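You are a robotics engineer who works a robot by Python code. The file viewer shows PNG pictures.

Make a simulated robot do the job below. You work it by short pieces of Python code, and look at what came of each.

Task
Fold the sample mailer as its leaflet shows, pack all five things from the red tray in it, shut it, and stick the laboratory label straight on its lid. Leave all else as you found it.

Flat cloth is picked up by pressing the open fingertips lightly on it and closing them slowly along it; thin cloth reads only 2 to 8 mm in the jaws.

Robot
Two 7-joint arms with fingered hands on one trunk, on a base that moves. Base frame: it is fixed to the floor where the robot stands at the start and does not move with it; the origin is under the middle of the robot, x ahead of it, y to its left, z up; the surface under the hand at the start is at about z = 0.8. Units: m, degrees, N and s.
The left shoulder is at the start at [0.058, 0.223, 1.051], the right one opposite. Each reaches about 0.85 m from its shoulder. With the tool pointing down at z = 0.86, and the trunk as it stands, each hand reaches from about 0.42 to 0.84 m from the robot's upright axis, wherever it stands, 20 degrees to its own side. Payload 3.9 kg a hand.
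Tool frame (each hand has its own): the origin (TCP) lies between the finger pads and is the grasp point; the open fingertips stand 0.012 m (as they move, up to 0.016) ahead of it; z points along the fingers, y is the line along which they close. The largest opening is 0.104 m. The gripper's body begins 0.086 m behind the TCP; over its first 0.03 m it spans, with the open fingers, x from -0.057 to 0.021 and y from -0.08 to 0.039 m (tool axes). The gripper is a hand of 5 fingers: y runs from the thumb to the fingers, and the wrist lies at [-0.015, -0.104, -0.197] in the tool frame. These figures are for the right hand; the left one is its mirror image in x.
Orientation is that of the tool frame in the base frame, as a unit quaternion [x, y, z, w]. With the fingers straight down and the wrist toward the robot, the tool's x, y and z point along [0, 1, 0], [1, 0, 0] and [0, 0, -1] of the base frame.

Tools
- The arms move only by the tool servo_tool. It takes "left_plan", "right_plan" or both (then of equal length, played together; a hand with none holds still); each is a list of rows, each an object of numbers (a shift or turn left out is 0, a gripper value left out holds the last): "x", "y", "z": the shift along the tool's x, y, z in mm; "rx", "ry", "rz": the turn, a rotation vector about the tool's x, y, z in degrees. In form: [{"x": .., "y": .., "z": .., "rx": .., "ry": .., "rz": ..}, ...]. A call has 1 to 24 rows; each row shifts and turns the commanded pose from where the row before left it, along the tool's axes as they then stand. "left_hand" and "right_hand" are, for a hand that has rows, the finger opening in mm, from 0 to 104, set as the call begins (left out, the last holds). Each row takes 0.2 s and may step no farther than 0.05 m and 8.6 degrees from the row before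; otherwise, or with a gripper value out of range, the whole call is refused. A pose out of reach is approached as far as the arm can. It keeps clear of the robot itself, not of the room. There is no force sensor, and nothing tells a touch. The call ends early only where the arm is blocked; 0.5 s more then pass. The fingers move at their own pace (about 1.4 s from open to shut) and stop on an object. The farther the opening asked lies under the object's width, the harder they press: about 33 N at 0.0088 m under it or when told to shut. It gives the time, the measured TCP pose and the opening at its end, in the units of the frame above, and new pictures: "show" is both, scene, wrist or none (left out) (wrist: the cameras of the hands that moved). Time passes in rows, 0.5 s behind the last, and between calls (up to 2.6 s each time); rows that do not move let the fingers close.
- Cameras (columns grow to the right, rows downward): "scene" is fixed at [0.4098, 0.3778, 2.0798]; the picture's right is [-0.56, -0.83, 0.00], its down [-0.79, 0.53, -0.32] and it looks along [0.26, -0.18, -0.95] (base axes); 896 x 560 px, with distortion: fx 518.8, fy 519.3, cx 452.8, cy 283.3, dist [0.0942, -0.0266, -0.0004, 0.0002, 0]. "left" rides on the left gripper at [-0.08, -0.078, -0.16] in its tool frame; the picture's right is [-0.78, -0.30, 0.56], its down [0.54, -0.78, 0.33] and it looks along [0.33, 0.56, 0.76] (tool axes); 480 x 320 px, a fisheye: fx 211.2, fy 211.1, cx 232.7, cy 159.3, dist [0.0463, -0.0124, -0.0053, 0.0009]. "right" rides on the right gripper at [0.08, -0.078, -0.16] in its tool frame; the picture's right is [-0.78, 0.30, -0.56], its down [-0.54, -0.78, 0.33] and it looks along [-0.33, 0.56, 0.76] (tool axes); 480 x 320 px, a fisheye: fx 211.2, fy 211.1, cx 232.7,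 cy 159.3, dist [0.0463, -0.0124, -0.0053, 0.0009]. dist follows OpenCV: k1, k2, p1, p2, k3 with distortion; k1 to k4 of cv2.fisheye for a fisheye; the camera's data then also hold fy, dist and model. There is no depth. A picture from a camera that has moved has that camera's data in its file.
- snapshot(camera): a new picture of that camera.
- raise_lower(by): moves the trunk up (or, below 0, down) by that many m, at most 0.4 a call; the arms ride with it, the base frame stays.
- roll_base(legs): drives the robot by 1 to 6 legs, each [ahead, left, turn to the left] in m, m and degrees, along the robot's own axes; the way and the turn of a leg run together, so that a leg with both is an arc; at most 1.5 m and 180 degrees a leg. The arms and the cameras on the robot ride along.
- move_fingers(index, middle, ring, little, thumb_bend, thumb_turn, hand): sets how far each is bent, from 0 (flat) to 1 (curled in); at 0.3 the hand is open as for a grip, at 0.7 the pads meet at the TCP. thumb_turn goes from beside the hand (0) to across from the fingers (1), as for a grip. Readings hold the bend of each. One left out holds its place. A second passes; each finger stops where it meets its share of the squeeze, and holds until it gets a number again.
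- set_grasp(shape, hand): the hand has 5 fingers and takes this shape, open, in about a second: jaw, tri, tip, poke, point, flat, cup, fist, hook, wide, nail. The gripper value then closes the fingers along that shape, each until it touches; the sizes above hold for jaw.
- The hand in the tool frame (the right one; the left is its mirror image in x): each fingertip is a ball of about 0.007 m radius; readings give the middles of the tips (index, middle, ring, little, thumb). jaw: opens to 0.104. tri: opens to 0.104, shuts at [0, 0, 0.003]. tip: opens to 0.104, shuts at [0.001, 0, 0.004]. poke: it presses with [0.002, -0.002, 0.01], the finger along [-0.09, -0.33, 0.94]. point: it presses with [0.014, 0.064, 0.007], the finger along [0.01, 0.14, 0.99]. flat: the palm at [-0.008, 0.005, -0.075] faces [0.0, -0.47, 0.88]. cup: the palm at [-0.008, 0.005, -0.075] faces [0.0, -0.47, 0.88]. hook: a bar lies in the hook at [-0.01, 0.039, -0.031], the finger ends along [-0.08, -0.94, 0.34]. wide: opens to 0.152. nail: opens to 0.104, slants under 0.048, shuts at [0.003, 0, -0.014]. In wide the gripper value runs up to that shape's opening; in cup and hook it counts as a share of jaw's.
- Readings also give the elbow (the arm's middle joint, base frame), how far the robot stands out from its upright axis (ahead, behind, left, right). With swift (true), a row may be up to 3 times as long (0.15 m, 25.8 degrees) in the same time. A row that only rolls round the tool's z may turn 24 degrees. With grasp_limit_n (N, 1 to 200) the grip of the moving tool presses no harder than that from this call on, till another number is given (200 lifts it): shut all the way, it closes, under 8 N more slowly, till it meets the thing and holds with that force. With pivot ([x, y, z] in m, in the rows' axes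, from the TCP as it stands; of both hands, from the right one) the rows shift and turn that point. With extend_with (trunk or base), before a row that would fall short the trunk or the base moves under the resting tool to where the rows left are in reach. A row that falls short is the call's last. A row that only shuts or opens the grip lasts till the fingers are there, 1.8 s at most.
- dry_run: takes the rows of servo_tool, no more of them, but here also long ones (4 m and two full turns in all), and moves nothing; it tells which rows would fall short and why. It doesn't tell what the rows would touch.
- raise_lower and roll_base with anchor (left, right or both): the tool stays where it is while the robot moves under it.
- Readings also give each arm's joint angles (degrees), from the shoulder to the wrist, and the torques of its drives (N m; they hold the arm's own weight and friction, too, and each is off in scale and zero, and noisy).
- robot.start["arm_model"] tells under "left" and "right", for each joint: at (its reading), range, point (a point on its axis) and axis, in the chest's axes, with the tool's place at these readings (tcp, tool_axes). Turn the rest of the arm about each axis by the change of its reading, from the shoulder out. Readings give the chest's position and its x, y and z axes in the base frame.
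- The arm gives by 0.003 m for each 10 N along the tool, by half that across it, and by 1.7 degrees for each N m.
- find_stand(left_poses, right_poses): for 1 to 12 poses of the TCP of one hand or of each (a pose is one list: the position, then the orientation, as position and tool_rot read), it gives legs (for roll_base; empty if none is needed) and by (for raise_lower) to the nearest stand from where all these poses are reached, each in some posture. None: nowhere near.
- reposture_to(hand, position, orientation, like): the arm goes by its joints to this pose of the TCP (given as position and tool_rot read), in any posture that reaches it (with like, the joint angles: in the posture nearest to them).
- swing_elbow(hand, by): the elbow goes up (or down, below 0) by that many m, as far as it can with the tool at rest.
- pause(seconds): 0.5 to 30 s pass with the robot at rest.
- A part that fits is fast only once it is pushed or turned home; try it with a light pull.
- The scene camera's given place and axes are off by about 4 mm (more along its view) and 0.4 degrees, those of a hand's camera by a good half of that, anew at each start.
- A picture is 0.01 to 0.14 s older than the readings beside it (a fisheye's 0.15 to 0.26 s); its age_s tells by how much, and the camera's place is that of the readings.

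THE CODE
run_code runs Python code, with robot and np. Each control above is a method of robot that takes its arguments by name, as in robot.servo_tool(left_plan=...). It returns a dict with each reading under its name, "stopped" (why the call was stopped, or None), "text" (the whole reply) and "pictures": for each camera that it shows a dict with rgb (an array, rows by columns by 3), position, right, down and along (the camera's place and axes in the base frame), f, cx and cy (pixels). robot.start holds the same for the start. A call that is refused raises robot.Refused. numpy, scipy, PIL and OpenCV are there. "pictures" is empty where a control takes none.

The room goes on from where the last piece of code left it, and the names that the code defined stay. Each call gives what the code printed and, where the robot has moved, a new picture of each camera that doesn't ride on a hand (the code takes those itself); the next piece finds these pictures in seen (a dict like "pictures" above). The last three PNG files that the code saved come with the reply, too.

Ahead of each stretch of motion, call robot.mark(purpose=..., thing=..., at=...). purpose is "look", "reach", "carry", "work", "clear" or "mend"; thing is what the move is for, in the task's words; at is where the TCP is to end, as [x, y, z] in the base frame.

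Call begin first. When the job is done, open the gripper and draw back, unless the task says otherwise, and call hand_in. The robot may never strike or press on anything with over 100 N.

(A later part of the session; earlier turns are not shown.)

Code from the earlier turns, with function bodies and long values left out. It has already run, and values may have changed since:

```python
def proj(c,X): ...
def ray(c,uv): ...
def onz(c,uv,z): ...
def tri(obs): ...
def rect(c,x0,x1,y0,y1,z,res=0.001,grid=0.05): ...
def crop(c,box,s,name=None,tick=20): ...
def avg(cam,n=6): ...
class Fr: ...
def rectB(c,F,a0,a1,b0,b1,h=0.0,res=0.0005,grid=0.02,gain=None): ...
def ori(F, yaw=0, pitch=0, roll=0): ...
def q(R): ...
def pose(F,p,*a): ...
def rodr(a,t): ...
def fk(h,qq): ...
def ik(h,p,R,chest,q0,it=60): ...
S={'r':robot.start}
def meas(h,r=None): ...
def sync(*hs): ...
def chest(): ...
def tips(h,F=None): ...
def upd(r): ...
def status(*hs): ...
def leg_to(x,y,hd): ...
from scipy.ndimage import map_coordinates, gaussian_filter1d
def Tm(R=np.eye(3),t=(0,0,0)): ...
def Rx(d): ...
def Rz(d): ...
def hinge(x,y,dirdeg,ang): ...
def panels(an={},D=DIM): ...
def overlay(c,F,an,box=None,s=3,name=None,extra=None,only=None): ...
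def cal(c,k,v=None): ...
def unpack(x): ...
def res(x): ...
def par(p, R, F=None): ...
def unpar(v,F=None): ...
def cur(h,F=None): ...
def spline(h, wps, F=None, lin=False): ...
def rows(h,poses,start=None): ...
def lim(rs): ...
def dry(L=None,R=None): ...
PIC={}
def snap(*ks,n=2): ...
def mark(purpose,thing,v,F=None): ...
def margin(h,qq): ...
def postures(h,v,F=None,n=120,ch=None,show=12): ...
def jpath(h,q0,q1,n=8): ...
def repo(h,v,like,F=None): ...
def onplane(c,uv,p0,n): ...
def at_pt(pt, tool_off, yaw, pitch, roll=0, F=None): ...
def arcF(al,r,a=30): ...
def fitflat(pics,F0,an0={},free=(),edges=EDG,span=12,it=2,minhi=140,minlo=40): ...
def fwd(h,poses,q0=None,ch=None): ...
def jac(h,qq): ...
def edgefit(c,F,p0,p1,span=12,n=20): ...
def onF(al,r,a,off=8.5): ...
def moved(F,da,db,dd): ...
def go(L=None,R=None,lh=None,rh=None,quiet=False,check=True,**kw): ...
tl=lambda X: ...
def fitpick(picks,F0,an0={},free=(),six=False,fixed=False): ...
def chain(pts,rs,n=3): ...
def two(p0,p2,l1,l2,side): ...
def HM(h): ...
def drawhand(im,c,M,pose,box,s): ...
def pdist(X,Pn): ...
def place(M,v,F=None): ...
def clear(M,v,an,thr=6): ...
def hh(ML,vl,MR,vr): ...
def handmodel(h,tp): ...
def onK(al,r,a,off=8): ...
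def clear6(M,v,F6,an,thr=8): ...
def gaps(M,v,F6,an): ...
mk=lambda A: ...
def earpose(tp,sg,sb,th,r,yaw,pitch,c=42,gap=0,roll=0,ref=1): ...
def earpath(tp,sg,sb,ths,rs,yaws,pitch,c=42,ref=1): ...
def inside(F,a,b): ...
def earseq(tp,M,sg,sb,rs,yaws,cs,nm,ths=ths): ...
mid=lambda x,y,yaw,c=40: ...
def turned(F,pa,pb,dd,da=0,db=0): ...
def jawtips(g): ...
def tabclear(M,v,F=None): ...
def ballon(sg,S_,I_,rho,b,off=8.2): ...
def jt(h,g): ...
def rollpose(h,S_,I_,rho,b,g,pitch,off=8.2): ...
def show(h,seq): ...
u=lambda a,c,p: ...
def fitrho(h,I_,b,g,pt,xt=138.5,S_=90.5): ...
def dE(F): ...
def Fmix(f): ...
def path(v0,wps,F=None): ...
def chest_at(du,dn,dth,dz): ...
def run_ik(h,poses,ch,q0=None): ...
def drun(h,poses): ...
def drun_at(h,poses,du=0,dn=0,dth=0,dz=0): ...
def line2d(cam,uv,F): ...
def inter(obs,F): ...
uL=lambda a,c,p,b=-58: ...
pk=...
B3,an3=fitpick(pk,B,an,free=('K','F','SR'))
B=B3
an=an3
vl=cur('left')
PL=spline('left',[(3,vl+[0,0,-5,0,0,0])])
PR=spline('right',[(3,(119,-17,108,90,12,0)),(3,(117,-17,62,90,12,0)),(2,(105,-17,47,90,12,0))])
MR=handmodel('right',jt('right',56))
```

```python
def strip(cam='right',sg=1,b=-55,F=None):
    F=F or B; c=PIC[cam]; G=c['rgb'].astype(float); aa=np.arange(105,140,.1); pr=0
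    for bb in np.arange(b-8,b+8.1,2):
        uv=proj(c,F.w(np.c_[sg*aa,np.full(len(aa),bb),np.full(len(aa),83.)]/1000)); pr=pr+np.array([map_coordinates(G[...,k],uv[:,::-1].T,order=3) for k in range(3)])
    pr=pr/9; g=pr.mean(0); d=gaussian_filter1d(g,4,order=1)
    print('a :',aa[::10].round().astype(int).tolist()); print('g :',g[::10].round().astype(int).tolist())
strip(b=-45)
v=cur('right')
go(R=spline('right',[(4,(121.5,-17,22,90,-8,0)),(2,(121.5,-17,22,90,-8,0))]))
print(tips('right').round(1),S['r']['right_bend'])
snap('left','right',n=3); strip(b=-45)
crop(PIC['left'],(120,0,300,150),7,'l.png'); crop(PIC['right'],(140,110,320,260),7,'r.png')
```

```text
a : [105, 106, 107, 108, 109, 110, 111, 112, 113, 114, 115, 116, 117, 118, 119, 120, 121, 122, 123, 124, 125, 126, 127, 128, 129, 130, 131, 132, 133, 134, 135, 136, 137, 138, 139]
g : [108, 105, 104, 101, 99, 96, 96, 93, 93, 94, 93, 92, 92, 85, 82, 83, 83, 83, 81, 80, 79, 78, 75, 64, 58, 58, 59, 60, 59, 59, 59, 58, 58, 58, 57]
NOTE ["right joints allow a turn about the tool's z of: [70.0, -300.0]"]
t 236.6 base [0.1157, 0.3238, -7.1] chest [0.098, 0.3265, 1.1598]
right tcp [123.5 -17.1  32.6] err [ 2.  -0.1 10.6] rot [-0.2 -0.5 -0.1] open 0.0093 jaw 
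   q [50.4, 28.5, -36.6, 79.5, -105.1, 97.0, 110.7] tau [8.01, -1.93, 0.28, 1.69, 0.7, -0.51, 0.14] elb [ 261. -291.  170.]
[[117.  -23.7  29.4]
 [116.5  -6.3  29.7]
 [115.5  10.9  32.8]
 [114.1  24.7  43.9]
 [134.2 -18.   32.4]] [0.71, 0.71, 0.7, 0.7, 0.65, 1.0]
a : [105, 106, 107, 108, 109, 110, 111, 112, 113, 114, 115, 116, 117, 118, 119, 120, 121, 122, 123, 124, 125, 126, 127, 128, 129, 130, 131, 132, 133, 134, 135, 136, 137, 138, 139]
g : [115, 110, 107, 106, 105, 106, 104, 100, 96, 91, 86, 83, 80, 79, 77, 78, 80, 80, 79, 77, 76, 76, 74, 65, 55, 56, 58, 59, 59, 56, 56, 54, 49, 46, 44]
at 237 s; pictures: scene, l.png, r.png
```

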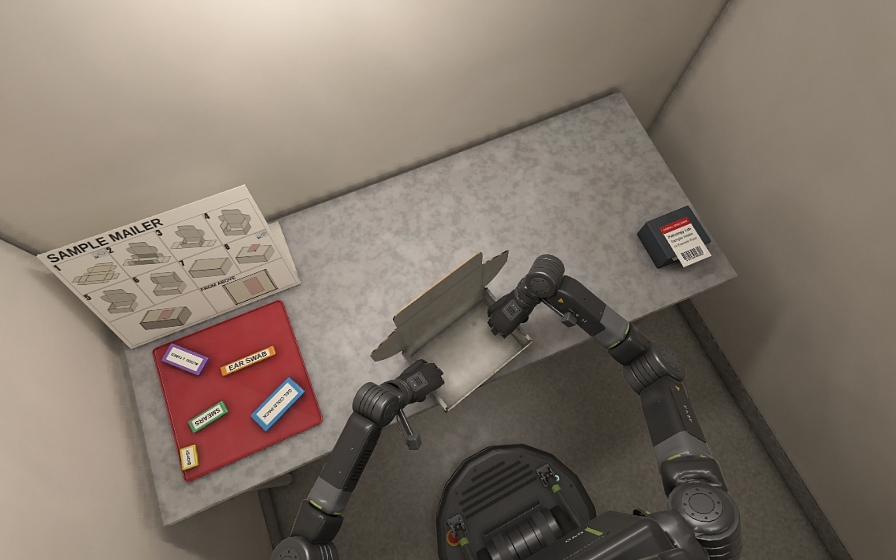

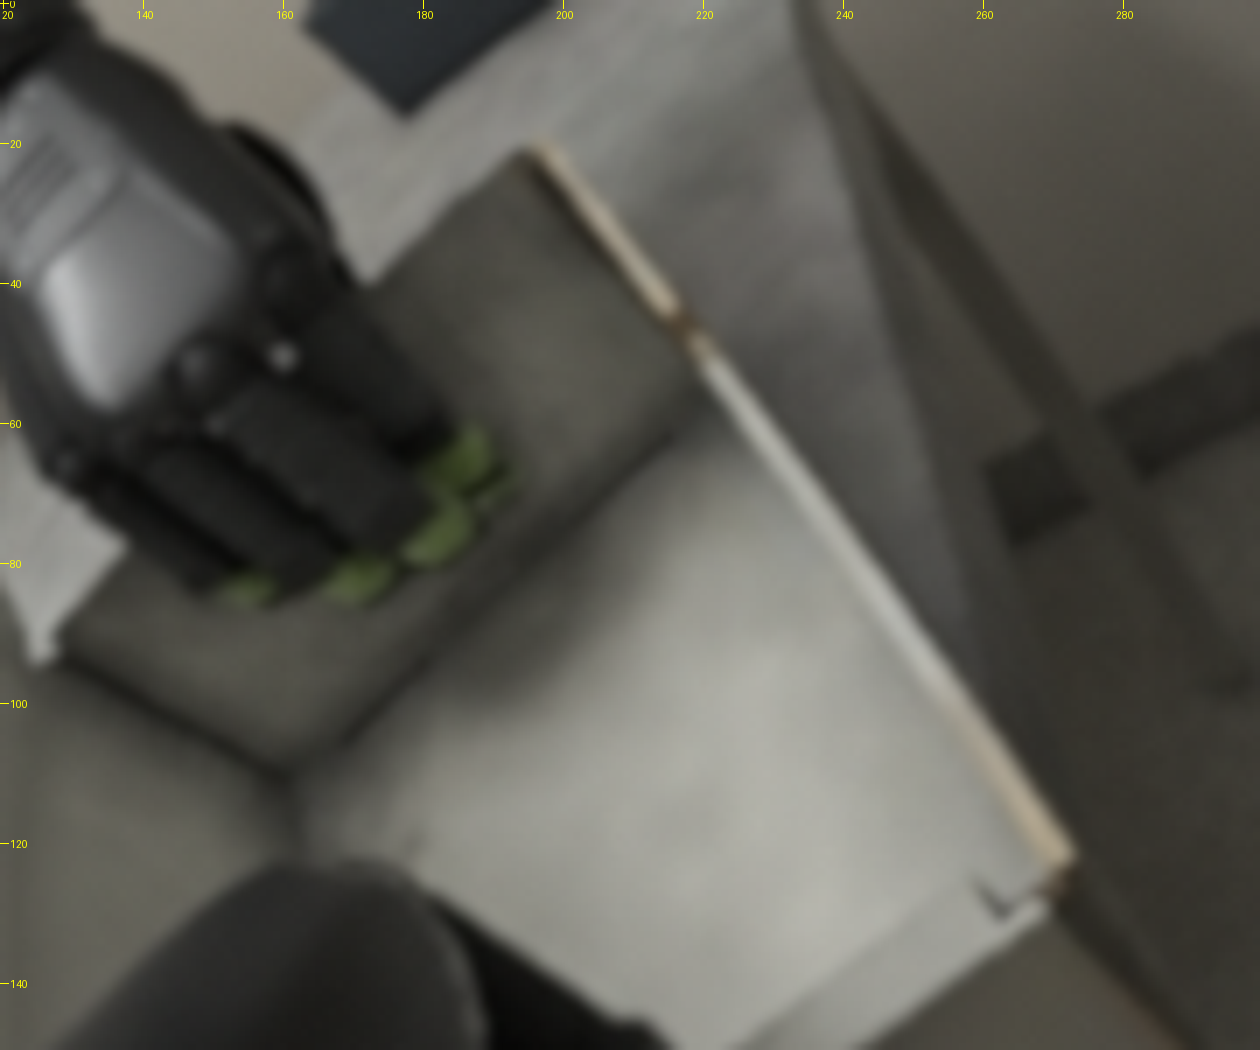

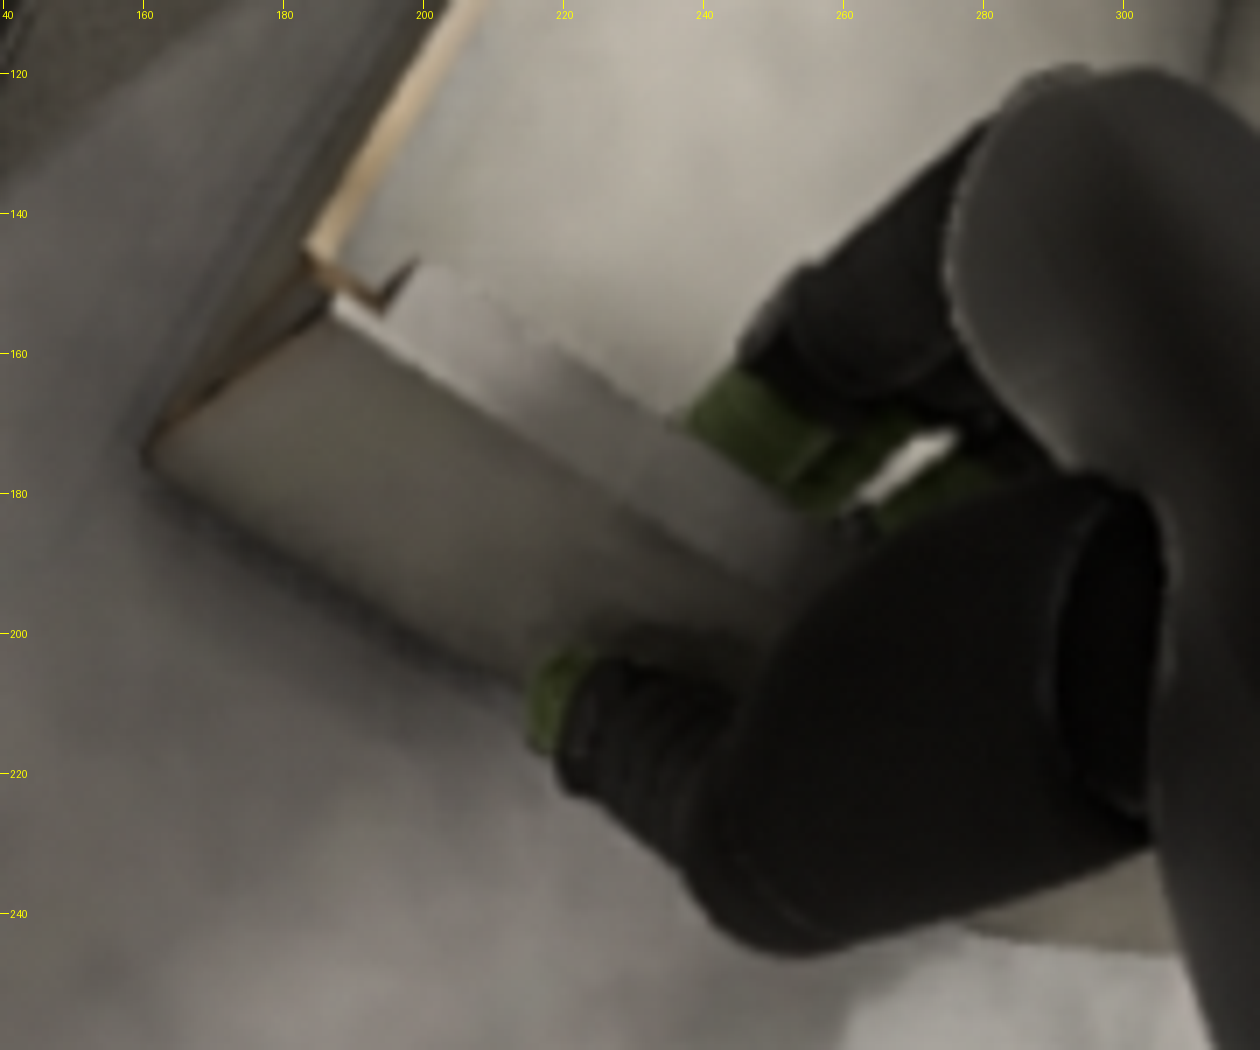

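```python
LA=PIC['left']
go(R=spline('right',[(3,(123.5,-17,26,90,-5,0))]),rh=30)
print(tips('right').round(1),S['r']['right_bend'])
snap('left','right',n=3); strip(b=-45)
crop(PIC['left'],(120,0,300,150),7,'l.png'); crop(PIC['right'],(140,110,320,260),7,'r.png')
```

```text
NOTE ["right joints allow a turn about the tool's z of: [80.0, -300.0]"]
t 238.4 base [0.1157, 0.3238, -7.1] chest [0.0998, 0.3271, 1.1593]
right tcp [122.1 -18.2  28.5] err [-1.4 -1.2  2.5] rot [ 0.1 -0.3 -0.1] open 0.0311 jaw 
   q [49.3, 28.6, -35.5, 78.1, -103.1, 96.3, 108.9] tau [16.56, 3.45, 6.13, 3.59, 0.47, -0.18, 0.12] elb [ 262. -296.  168.]
[[ 99.8 -24.5  22.9]
 [ 99.2  -6.8  22.3]
 [100.5  10.3  26.4]
 [ 96.7  25.8  38.7]
 [146.1 -18.3  27.3]] [0.58, 0.58, 0.59, 0.59, 0.58, 1.0]
a : [105, 106, 107, 108, 109, 110, 111, 112, 113, 114, 115, 116, 117, 118, 119, 120, 121, 122, 123, 124, 125, 126, 127, 128, 129, 130, 131, 132, 133, 134, 135, 136, 137, 138, 139]
g : [75, 72, 73, 80, 84, 82, 80, 76, 72, 66, 61, 57, 54, 50, 44, 32, 60, 83, 83, 82, 83, 81, 78, 75, 75, 72, 62, 56, 59, 61, 63, 64, 64, 63, 63]
at 238 s; pictures: scene, l.png, r.png
```

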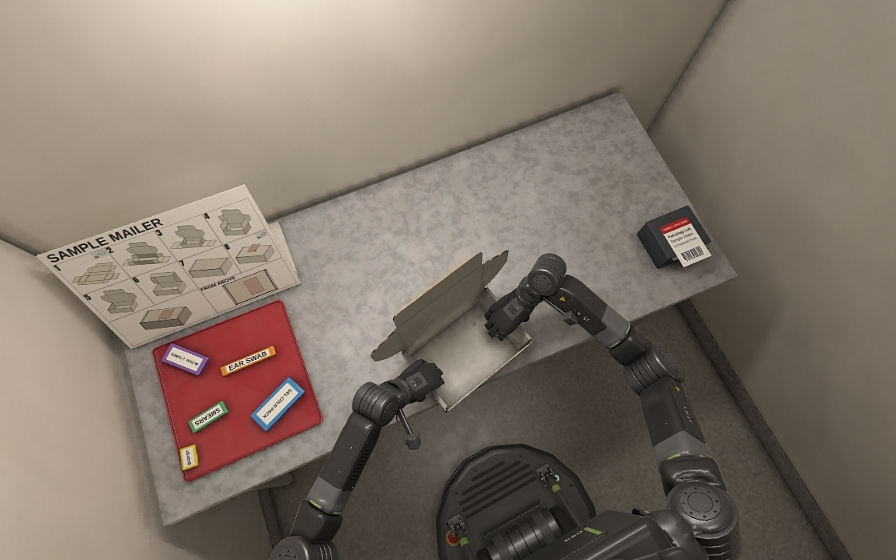

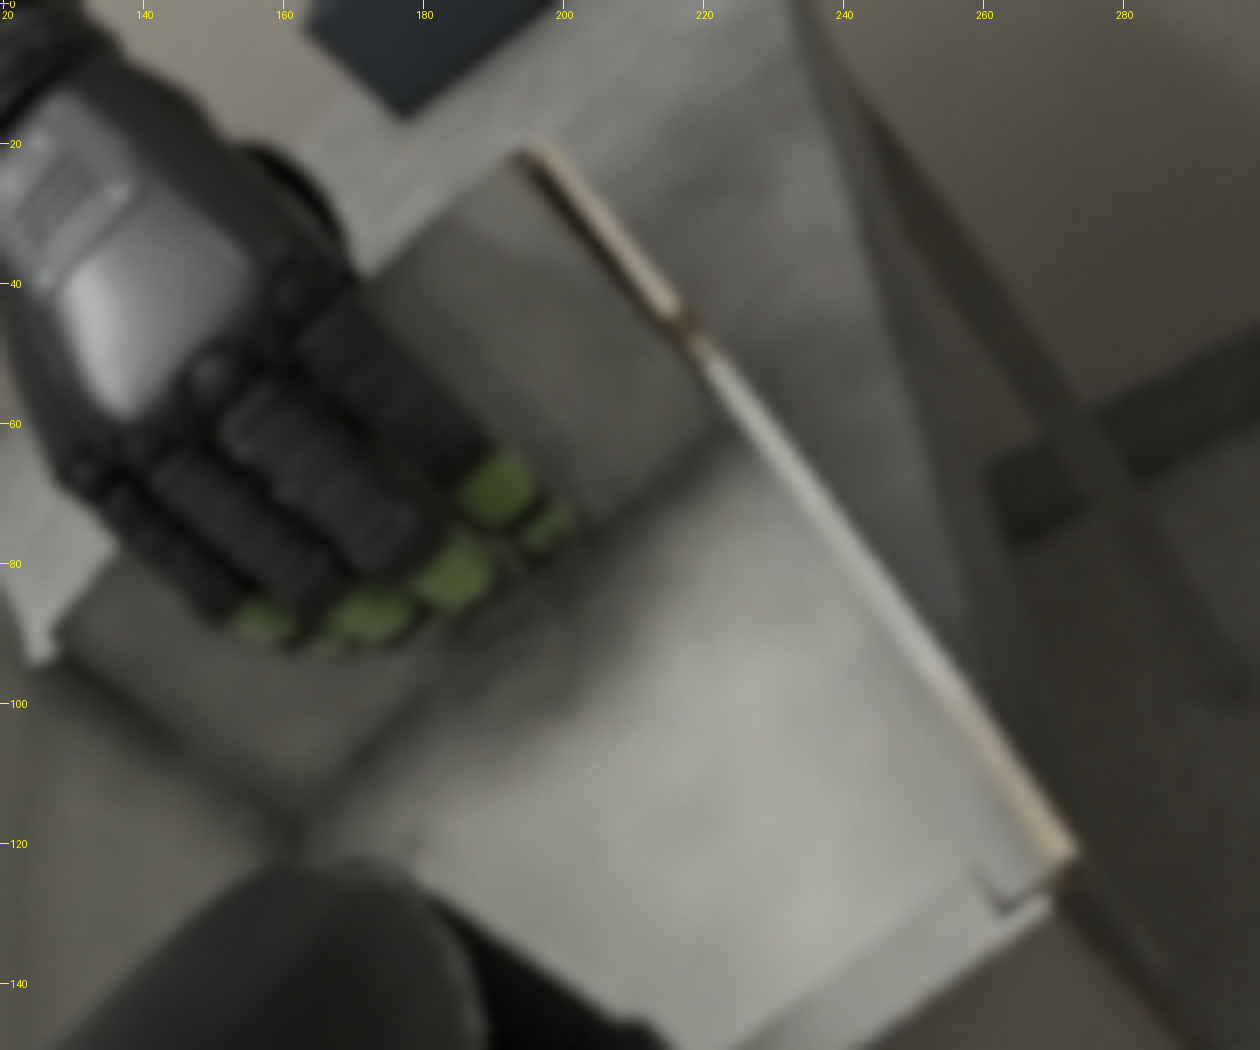

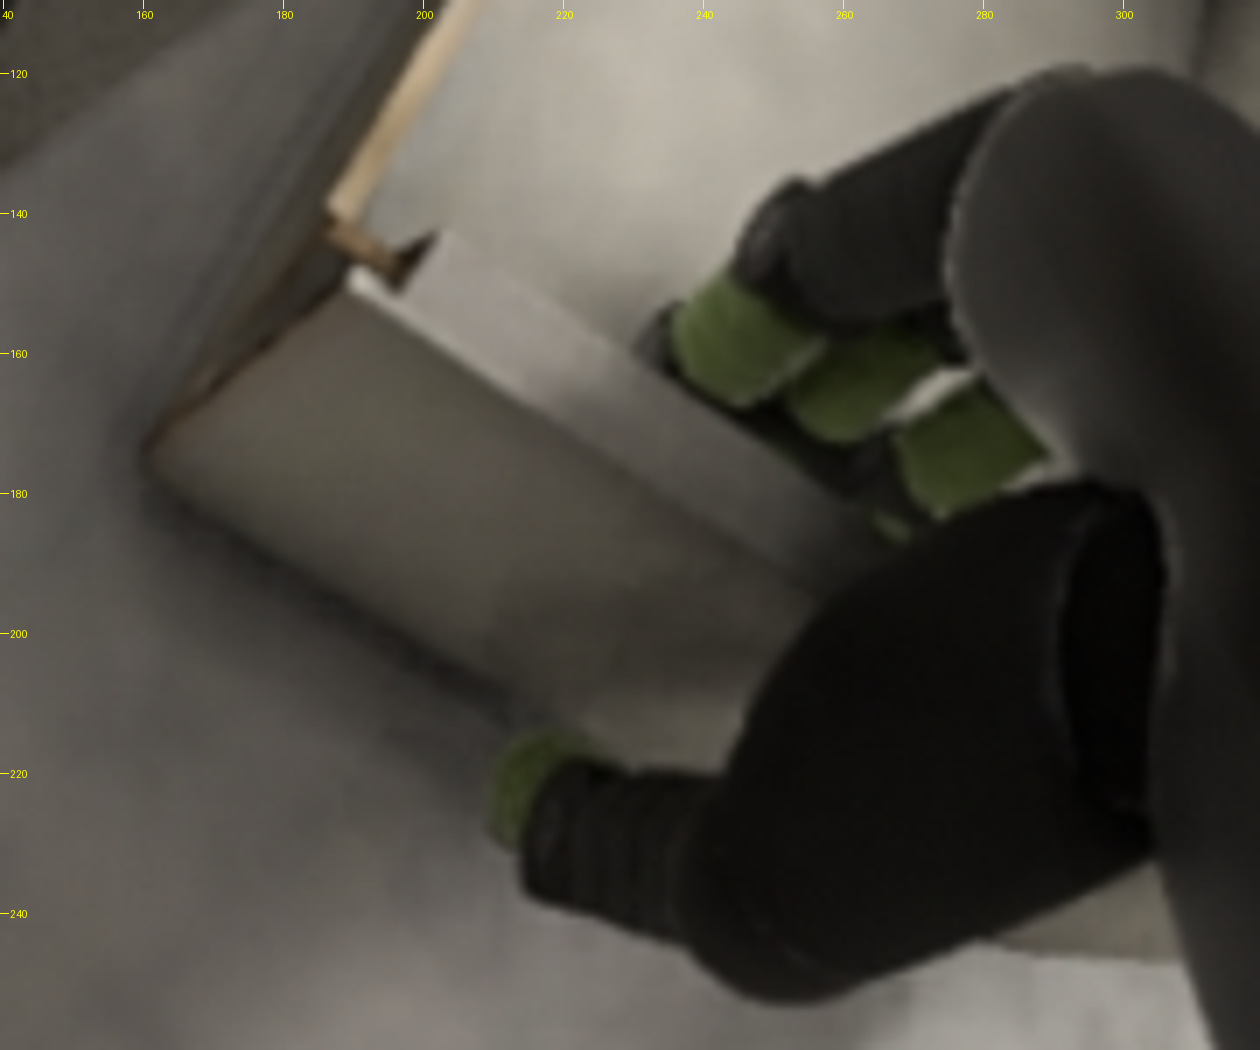

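```python
vr=(122.5,6,33,90,0,0); MRc=handmodel('right',jt('right',8)); MLc=handmodel('left',jt('left',0))
print(clear(MRc,vr,{**an,'SR':90,'IR':180},15))
THL=np.array([0,-7.5,3.])
for yaw,pt in ((-20,25),(-35,25),(-50,25),(-35,18),(-50,15)):
    v=at_pt((122.5,-62,87+7.7),THL,yaw,pt); W=place(MLc,v)
    print(yaw,pt,np.round(v),hh(MLc,v,MRc,vr),[W[k][-1,:3].round().tolist() for k in ('f0','f1','f2','th')],clear(MLc,v,{**an,'SR':90,'IR':180},8))
v=at_pt((122.5,-62,87+7.7),THL,-40,22)
X=path(cur('left'),[(3,(-125,-12,104,-86,3)),(4,(-20,-45,125,-62,14)),(4,np.array(v)+[-8,-2,22,0,0,0]),(2,v)])
drun('left',[unpar(x) for x in X]); fwd('left',[unpar(x) for x in X])
print([hh(MLc,x,MRc,vr)[0] for x in X])
```

```text
[('f0', 'FR', 6), ('f0', 'KR', 6), ('f0', 'SR', 9), ('f0', 'IR', 2), ('f1', 'KR', 6), ('f1', 'SR', 8), ('f1', 'IR', 2), ('f2', 'KR', 7), ('f2', 'SR', 10), ('f2', 'IR', 3), ('f3', 'KR', 6), ('f3', 'SR', 9), ('f3', 'IR', 3), ('th', 'FR', 6), ('th', 'KR', 1), ('th', 'SR', -2), ('th', 'IR', 4)]
-20 25 [124. -57. 101. -20.  25.   0.] (3, 'f1', 'palm') [[133.0, -51.0, 100.0], [117.0, -45.0, 100.0], [101.0, -40.0, 104.0], [122.0, -63.0, 95.0]] [('th', 'FR', 6), ('th', 'SR', 5), ('th', 'IR', 4)]
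-35 25 [126. -57. 101. -35.  25.   0.] (1, 'f2', 'palm') [[135.0, -54.0, 100.0], [121.0, -45.0, 100.0], [107.0, -35.0, 104.0], [122.0, -63.0, 95.0]] [('th', 'FR', 6), ('th', 'SR', 6), ('th', 'IR', 4)]
-50 25 [127. -58. 101. -50.  25.   0.] (-2, 'f2', 'palm') [[137.0, -58.0, 100.0], [126.0, -45.0, 100.0], [114.0, -32.0, 104.0], [122.0, -62.0, 95.0]] [('th', 'FR', 6), ('th', 'SR', 6), ('th', 'IR', 4)]
-35 18 [126. -57. 100. -35.  18.   0.] (-4, 'f2', 'palm') [[136.0, -54.0, 98.0], [122.0, -44.0, 98.0], [107.0, -35.0, 102.0], [122.0, -63.0, 95.0]] [('th', 'FR', 6), ('th', 'SR', 6), ('th', 'IR', 4)]
-50 15 [127. -58. 100. -50.  15.   0.] (-6, 'f2', 'palm') [[137.0, -57.0, 97.0], [126.0, -44.0, 97.0], [115.0, -31.0, 102.0], [122.0, -62.0, 95.0]] [('f1', 'SR', 8), ('th', 'FR', 6), ('th', 'SR', 6), ('th', 'IR', 4)]
['every row is in reach']
[(0, 44), (0, 41), (0, 39), (0, 36), (0, 32), (0, 29), (0, 27), (0, 29), (0, 33), (0, 25), (0, 21), (0, 21), (0, 21)] [ 54.  -2. -73.  98.   2. -76.  56.] elb [-283. -151.  155.]
[152, 158, 162, 154, 134, 110, 86, 57, 27, 13, 6, 2, -2]
at 238 s; pictures: scene
```

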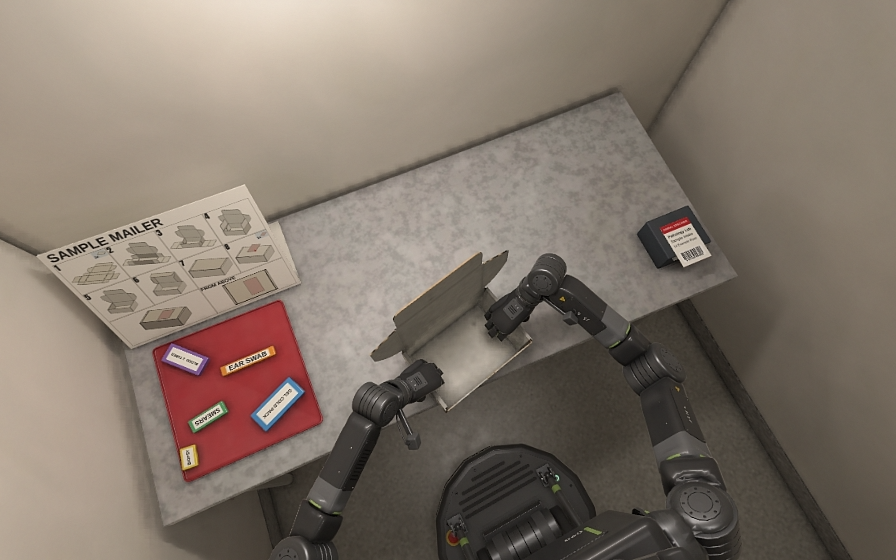

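```python
vr=(122.5,18,33,90,0,0)
print([c for c in clear(MRc,vr,{**an,'SR':90,'IR':180},15) if c[1] in ('K','lid','WR')])
for yaw,pt in ((-15,28),(-25,30),(-15,35)):
    v=at_pt((122.5,-68,87+7.7),THL,yaw,pt); W=place(MLc,v)
    print(yaw,pt,np.round(v),hh(MLc,v,MRc,vr),[W[k][-1,:3].round().tolist() for k in ('f0','f1','f2','th')],W['cam'][-1].round(),W['wrist'][0].round(),place(MRc,vr)['cam'][-1].round())
vt=np.array(at_pt((122.5,-68,87+7.7),THL,-20,30))
X=path(cur('left'),[(3,(-125,-12,104,-86,3)),(5,(-20,-55,125,-54,16)),(5,vt+[-6,-2,20,0,0,0]),(2,vt)])
drun('left',[unpar(x) for x in X]); fwd('left',[unpar(x) for x in X]); drun('right',[unpar(vr)])
print([hh(MLc,x,MRc,vr)[0] for x in X])
```

```text
[('palm', 'lid', 12), ('palm', 'WR', 12)]
-15 28 [124. -63. 101. -15.  28.   0.] (24, 'f1', 'palm') [[132.0, -57.0, 101.0], [115.0, -52.0, 101.0], [99.0, -49.0, 105.0], [122.0, -69.0, 95.0]] [ 166. -236.  211.   21.] [  62. -237.  226.   46.] [208. -67. 204.  21.]
-25 30 [125. -63. 101. -25.  30.   0.] (24, 'f2', 'palm') [[133.0, -59.0, 101.0], [118.0, -52.0, 101.0], [102.0, -45.0, 105.0], [122.0, -69.0, 95.0]] [ 134. -244.  206.   21.] [  31. -228.  220.   46.] [208. -67. 204.  21.]
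-15 35 [124. -64. 101. -15.  35.   0.] (29, 'f1', 'palm') [[132.0, -58.0, 102.0], [115.0, -53.0, 102.0], [98.0, -50.0, 106.0], [122.0, -69.0, 95.0]] [ 162. -249.  192.   21.] [  58. -251.  203.   46.] [208. -67. 204.  21.]
['every row is in reach']
[(0, 44), (0, 41), (0, 39), (0, 36), (0, 32), (0, 27), (0, 24), (0, 23), (0, 24), (0, 28), (0, 23), (0, 16), (0, 13), (0, 13), (0, 13)] [ 50. -10. -79.  93. -20. -91.  71.] elb [-242. -182.  141.]
['every row is in reach']
[154, 159, 163, 159, 146, 129, 112, 95, 75, 53, 38, 32, 30, 28, 25]
at 238 s; pictures: scene
```

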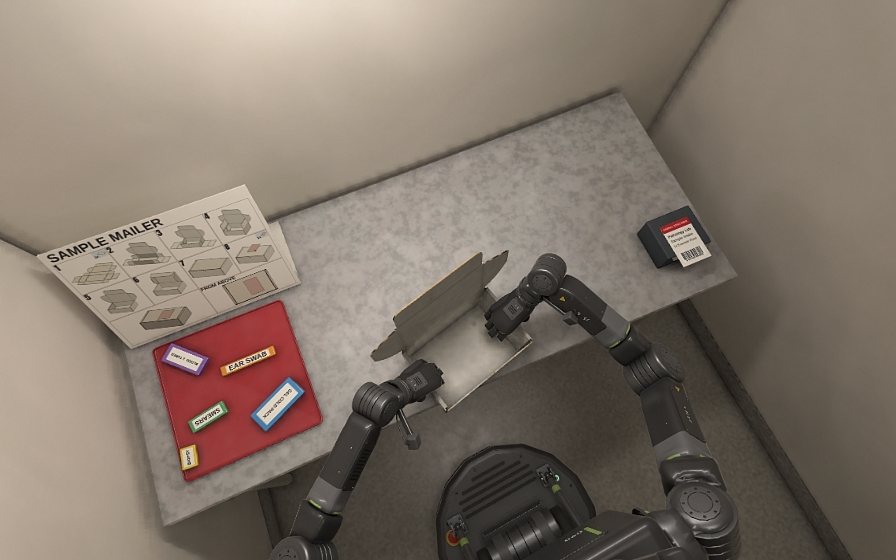

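```python
mark('mend','right inner side panel of the mailer',vr)
go(R=spline('right',[(3,(123,18,32,90,0,0))]),quiet=True)
go(R=spline('right',[(3,(123,18,32,90,0,0)),(2,(122,18,23,90,0,0))],lin=True),rh=0)
print(tips('right').round(1))
vl=cur('left')
vt=np.array(at_pt((122.5,-68,87+7.7),THL,-28,28))
mark('mend','top of the right side wall',vt)
go(L=spline('left',[(2,vl+[3,0,12,0,0,0]),(3,(-125,-12,106,-88,3,0)),(2,(-90,-28,122,-76,8,0))]),lh=30,quiet=True)
go(L=spline('left',[(3,(-5,-56,126,-54,17,0)),(4,vt+[-6,-2,18,-2,0,0]),(2,vt+[0,0,8,0,0,0])]),lh=0)
status('right'); print(tips('left').round(1),tips('right').round(1))
snap('scene','left','right',n=3); strip(b=-45)
an.update(SR=90,IR=180)
overlay(PIC['scene'],B,an,(350,235,575,425),5,'s.png')
overlay(PIC['left'],B,an,(140,80,340,260),5,'l.png',only=['SR','IR'])
overlay(PIC['right'],B,an,(80,40,320,260),5,'r.png',only=['SR','IR','SL','IL'])
```

```text
NOTE ["right joints allow a turn about the tool's z of: [80.0, -290.0]"]
NOTE ["right joints allow a turn about the tool's z of: [80.0, -290.0]"]
t 241.6 base [0.1158, 0.3238, -7.2] chest [0.0987, 0.3266, 1.1596]
right tcp [127.3  17.1  29.6] err [ 5.3 -0.9  6.6] rot [ 0.  -0.5  0.2] open 0.0133 jaw 
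   q [54.3, 24.6, -34.8, 64.4, -100.8, 95.5, 101.4] tau [11.25, -4.33, 1.72, 4.19, 1.89, -0.64, 0.22] elb [ 245. -266.  179.]
[[116.6  10.6  27.7]
 [115.4  27.4  28.6]
 [115.9  44.7  30.8]
 [114.4  60.7  43. ]
 [133.5  16.2  28.1]]
NOTE ["left joints allow a turn about the tool's z of: [180.0, -150.0]"]
NOTE ["left joints allow a turn about the tool's z of: [170.0, -30.0]"]
t 247.2 base [0.1157, 0.3238, -7.1] chest [0.1017, 0.326, 1.1601]
left tcp [125.4 -62.5 107.6] err [ 0.4  0.8 -1.3] rot [ 0.2  0.1 -0.2] open 0.0 jaw 
   q [55.2, -5.6, -79.9, 97.9, -9.5, -86.7, 70.4] tau [12.02, -6.99, 5.5, 5.15, -0.96, 0.21, 0.17] elb [-263. -152.  160.]
t 247.2 base [0.1157, 0.3238, -7.1] chest [0.1017, 0.326, 1.1601]
right tcp [120.7  18.8  28.8] err [-1.3  0.8  5.8] rot [-0.4 -0.4 -0.5] open 0.0138 jaw 
   q [54.3, 24.3, -35.0, 64.5, -100.6, 95.5, 101.4] tau [12.24, 1.47, 2.56, 1.64, -0.3, -0.19, 0.1] elb [ 242. -264.  180.]
[[133.8 -61.4 105.6]
 [118.1 -53.2 106.8]
 [102.6 -45.7 108.7]
 [ 88.  -43.2 121.7]
 [125.9 -60.4 108.9]] [[110.1  12.8  26.5]
 [109.   29.7  28. ]
 [108.1  45.4  31.7]
 [107.4  62.2  42.3]
 [127.3  18.6  27.5]]
a : [105, 106, 107, 108, 109, 110, 111, 112, 113, 114, 115, 116, 117, 118, 119, 120, 121, 122, 123, 124, 125, 126, 127, 128, 129, 130, 131, 132, 133, 134, 135, 136, 137, 138, 139]
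g : [116, 131, 150, 156, 156, 156, 155, 139, 116, 111, 110, 111, 111, 112, 112, 112, 115, 110, 89, 73, 72, 75, 76, 78, 80, 82, 84, 84, 84, 83, 83, 83, 83, 82, 82]
at 252 s; pictures: scene, s.png, l.png, r.png
```

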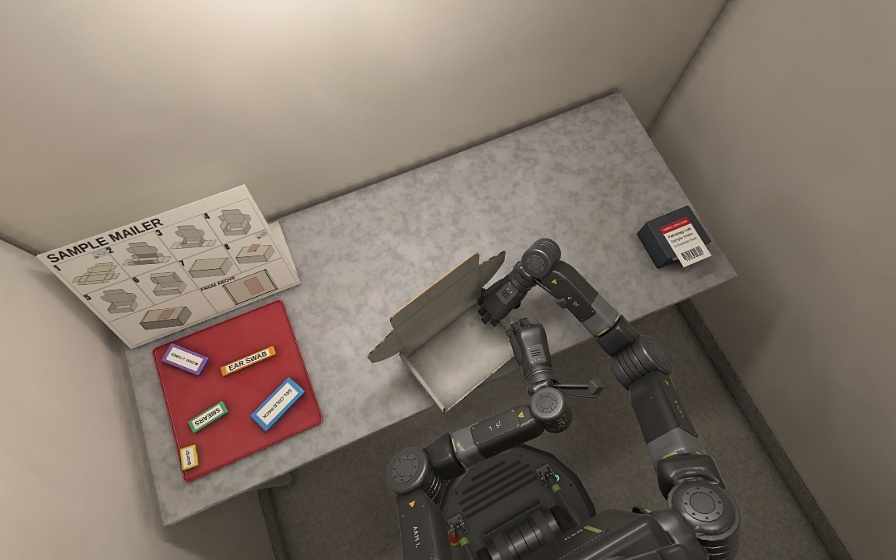

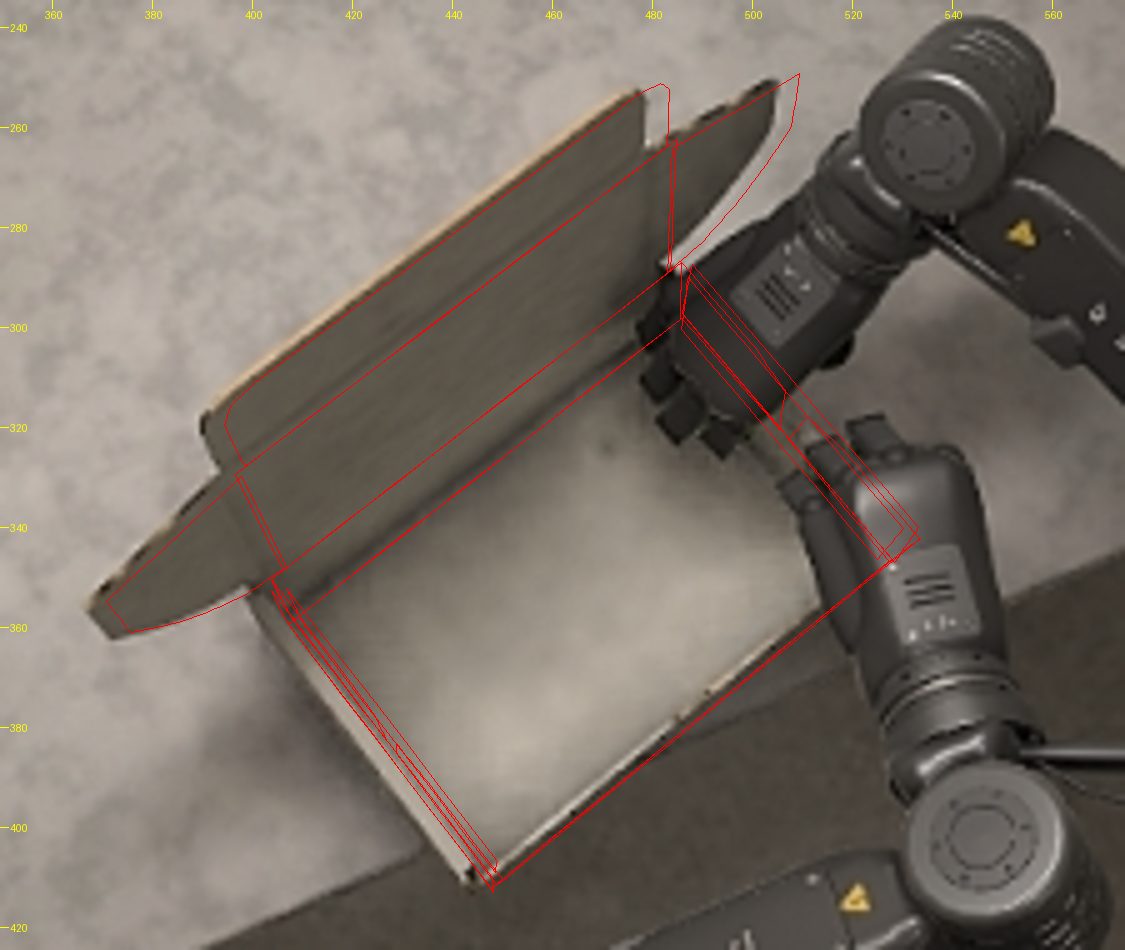

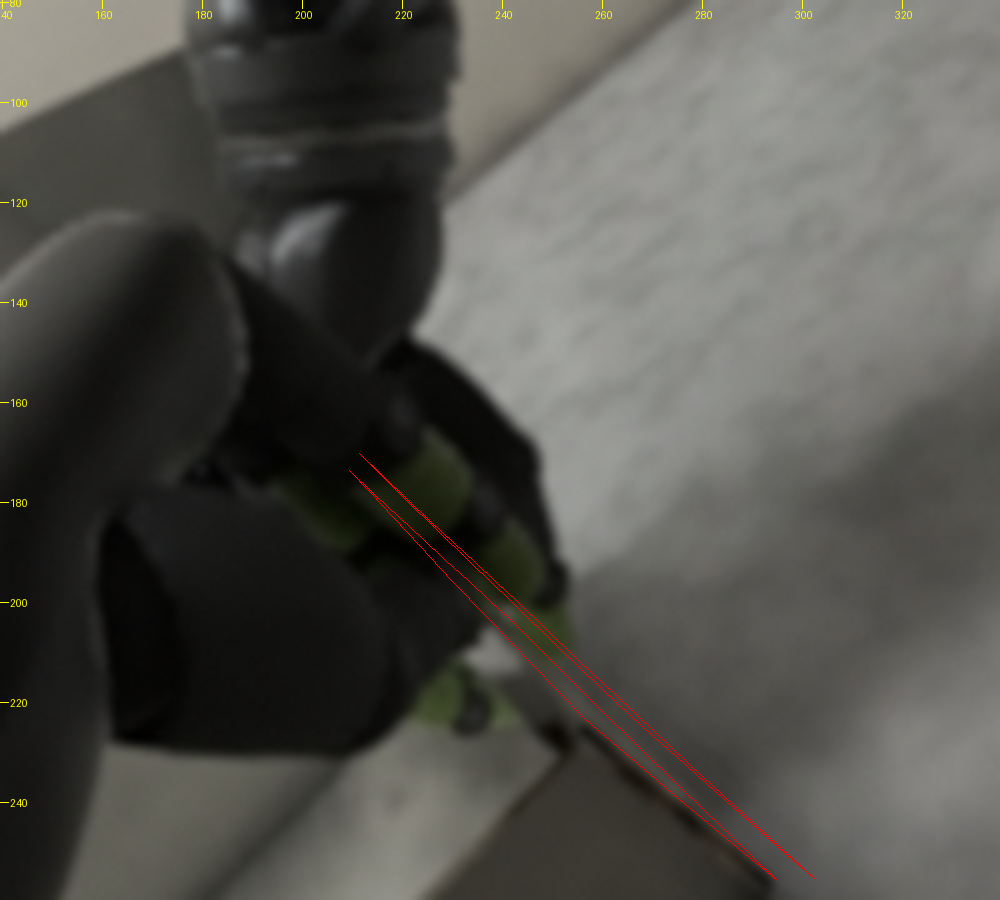

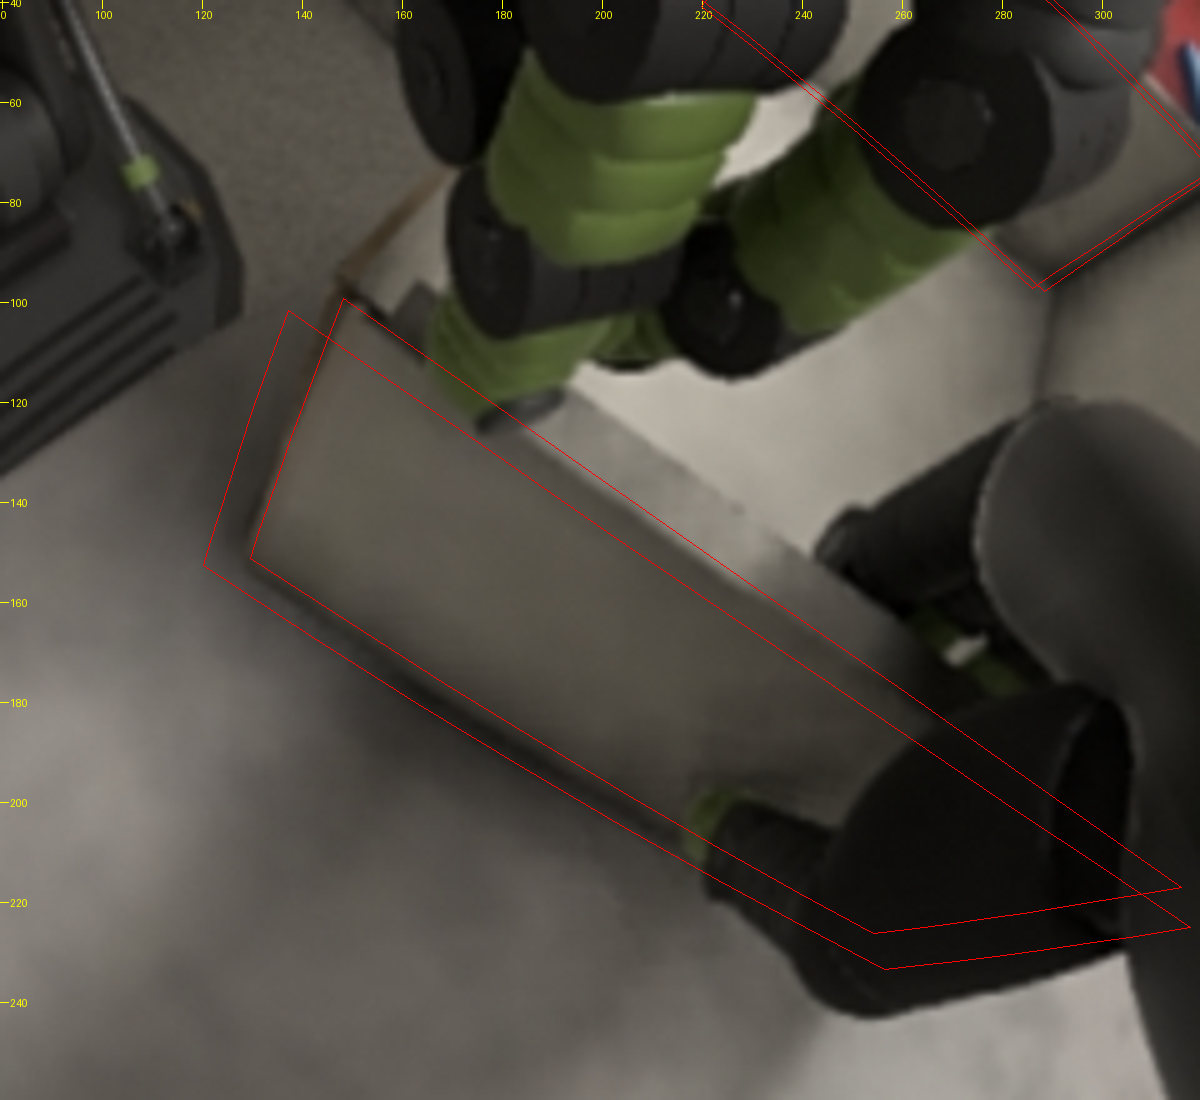

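```python
pk=[('right','SR',3,(128.5,152)),('right','SR',2,(148,99)),('right','F',1,(146.5,96)),('scene','WR',5,(504.5,251)),('scene','WL',5,(367,356)),('scene','SL',1,(442.5,411))]
B3,an3=fitpick(pk,B,an,free=('K','F','SR'))
B=B3; an=an3
strip(b=-30); print(tips('right').round(1))
TL=np.array(S['r']['left_fingertips'])*1000; print(TL)
ML=HM('left'); MR=HM('right'); vr=par(*meas('right'))
for yaw,pt in ((-28,28),(-20,22),(-10,22),(-28,22)):
    v=at_pt((121.5,-66,86.5+7),TL[0],yaw,pt); W=place(ML,v)
    print(yaw,pt,np.round(v),hh(ML,v,MR,vr),[W[k][-1,:3].round().tolist() for k in ('f0','f1','f2','th')],clear(ML,v,an,8))
im=overlay(PIC['right'],B,an,(80,40,320,260),5,'r.png',only=['SR','IR','F'])
```

```text
pose [-6.3  3.2  0.5  0.   0.   0. ] deg 4.7 {'K': 85.2, 'F': 86.7, 'SR': 90.8} res [1.3 0.8 0.6 1.7 0.3 2.9]
a : [105, 106, 107, 108, 109, 110, 111, 112, 113, 114, 115, 116, 117, 118, 119, 120, 121, 122, 123, 124, 125, 126, 127, 128, 129, 130, 131, 132, 133, 134, 135, 136, 137, 138, 139]
g : [167, 167, 168, 168, 167, 166, 165, 164, 162, 161, 161, 161, 159, 147, 135, 136, 137, 137, 136, 134, 133, 132, 132, 123, 95, 70, 67, 68, 69, 70, 71, 72, 73, 74, 74]
[[116.5   8.6  26.5]
 [115.6  25.5  28. ]
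 [114.8  41.2  31.7]
 [114.2  58.   42.3]
 [133.8  14.2  27.5]]
[[ -6.9   3.4   4.1]
 [ 10.8   3.9   3. ]
 [ 28.    4.3   1. ]
 [ 42.1   6.3 -12.6]
 [  0.5   2.5  -0.1]]
-28 28 [113. -67.  96. -28.  28.   0.] (27, 'f1', 'palm') [[122.0, -66.0, 94.0], [106.0, -58.0, 95.0], [90.0, -50.0, 97.0], [114.0, -65.0, 97.0]] [('f0', 'FR', 5), ('f0', 'SR', 5), ('f0', 'IR', 4), ('th', 'IR', 8)]
-20 22 [113. -68.  96. -20.  22.   0.] (24, 'f1', 'palm') [[122.0, -66.0, 94.0], [105.0, -60.0, 95.0], [89.0, -54.0, 97.0], [114.0, -66.0, 97.0]] [('f0', 'FR', 5), ('f0', 'SR', 5), ('f0', 'IR', 4)]
-10 22 [114. -69.  96. -10.  22.   0.] (27, 'f1', 'palm') [[122.0, -66.0, 94.0], [104.0, -63.0, 95.0], [87.0, -60.0, 97.0], [114.0, -67.0, 97.0]] [('f0', 'FR', 5), ('f0', 'SR', 5), ('f0', 'IR', 4)]
-28 22 [113. -67.  96. -28.  22.   0.] (23, 'f1', 'palm') [[122.0, -66.0, 94.0], [106.0, -58.0, 95.0], [91.0, -50.0, 97.0], [114.0, -65.0, 97.0]] [('f0', 'FR', 5), ('f0', 'SR', 5), ('f0', 'IR', 4), ('th', 'IR', 8)]
at 252 s; pictures: r.png
```

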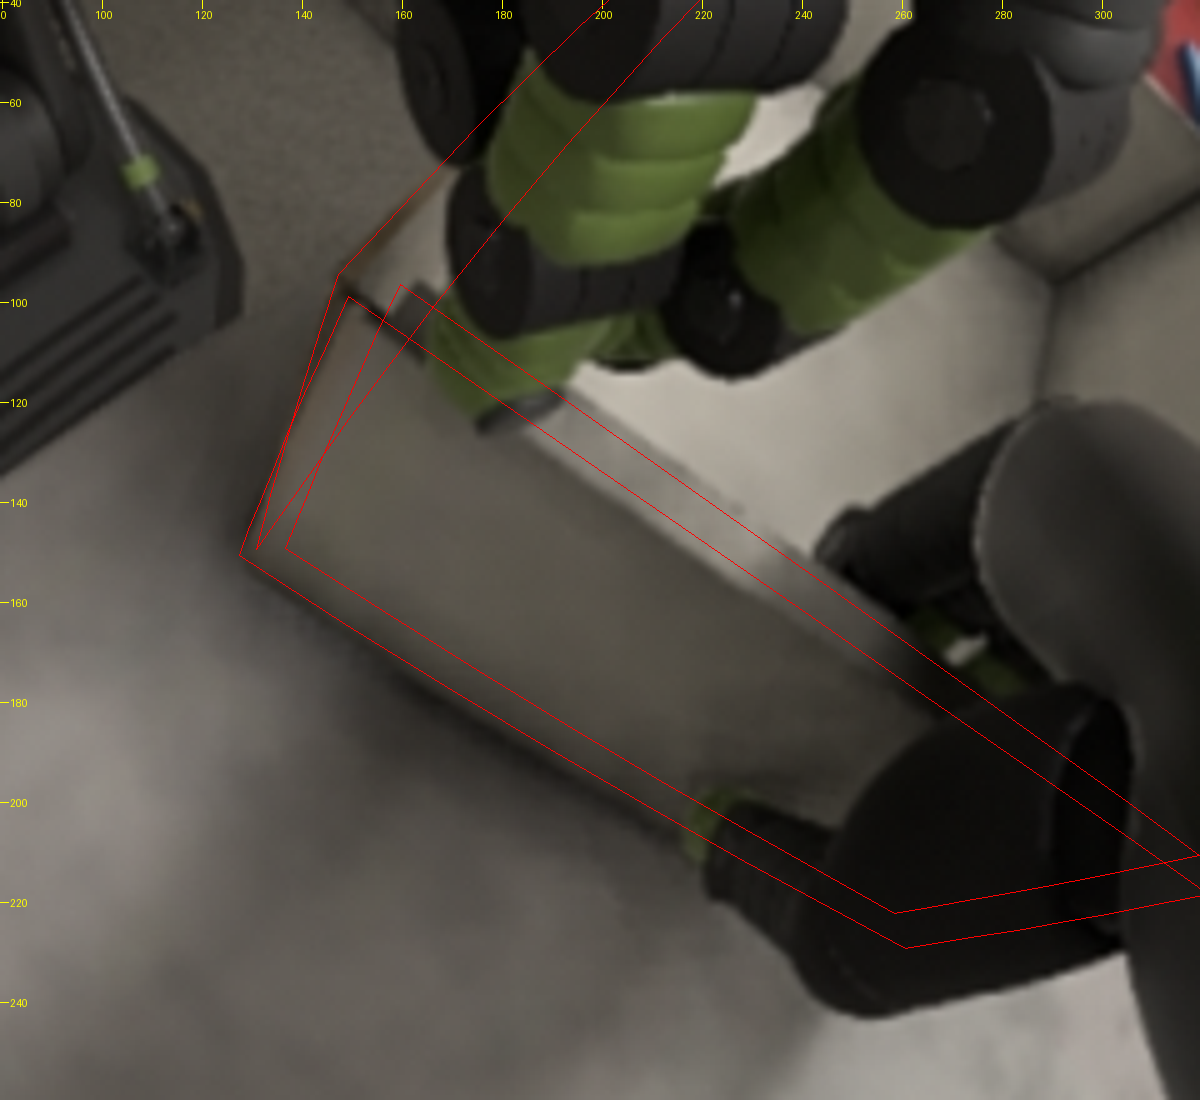

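```python
print(proj(PIC['right'],B.w(tips('left')/1000)).round())
vp=np.array(at_pt((122.5,-66,86.5+7),TL[0],-28,24))
go(L=spline('left',[(2,vp+[0,0,7,0,0,0]),(2,vp+[0,0,-2,0,0,0])]))
print(tips('left').round(1))
snap('left','right',n=3); strip(b=-30)
im=overlay(PIC['right'],B,an,(120,50,280,190),8,'r.png',only=['SR'],extra=B.w(tips('left')/1000))
crop(PIC['left'],(190,160,290,250),10,'l.png')
```

```text
[[176. 109.]
 [203.  98.]
 [225.  89.]
 [248.  67.]
 [187.  97.]]
NOTE ["left joints allow a turn about the tool's z of: [80.0, -40.0]"]
t 255.3 base [0.1157, 0.3238, -7.1] chest [0.1015, 0.3261, 1.1598]
left tcp [115.4 -65.1  93.8] err [ 1.2  1.9 -0.1] rot [-0.3 -0.  -0.3] open 0.0 jaw 
   q [60.1, -2.6, -84.2, 99.6, -1.8, -88.0, 76.1] tau [12.14, -4.85, 5.48, 4.45, -0.77, -0.08, 0.17] elb [-273. -133.  181.]
[[124.6 -63.4  91.3]
 [108.1 -55.8  92.6]
 [ 91.4 -50.2  93.6]
 [ 77.8 -46.1 106.5]
 [116.  -62.9  94.9]]
a : [105, 106, 107, 108, 109, 110, 111, 112, 113, 114, 115, 116, 117, 118, 119, 120, 121, 122, 123, 124, 125, 126, 127, 128, 129, 130, 131, 132, 133, 134, 135, 136, 137, 138, 139]
g : [164, 165, 165, 166, 166, 165, 164, 163, 162, 161, 160, 159, 159, 155, 143, 139, 140, 140, 140, 139, 137, 136, 136, 134, 113, 78, 66, 67, 69, 69, 70, 71, 72, 72, 73]
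at 258 s; pictures: scene, r.png, l.png
```

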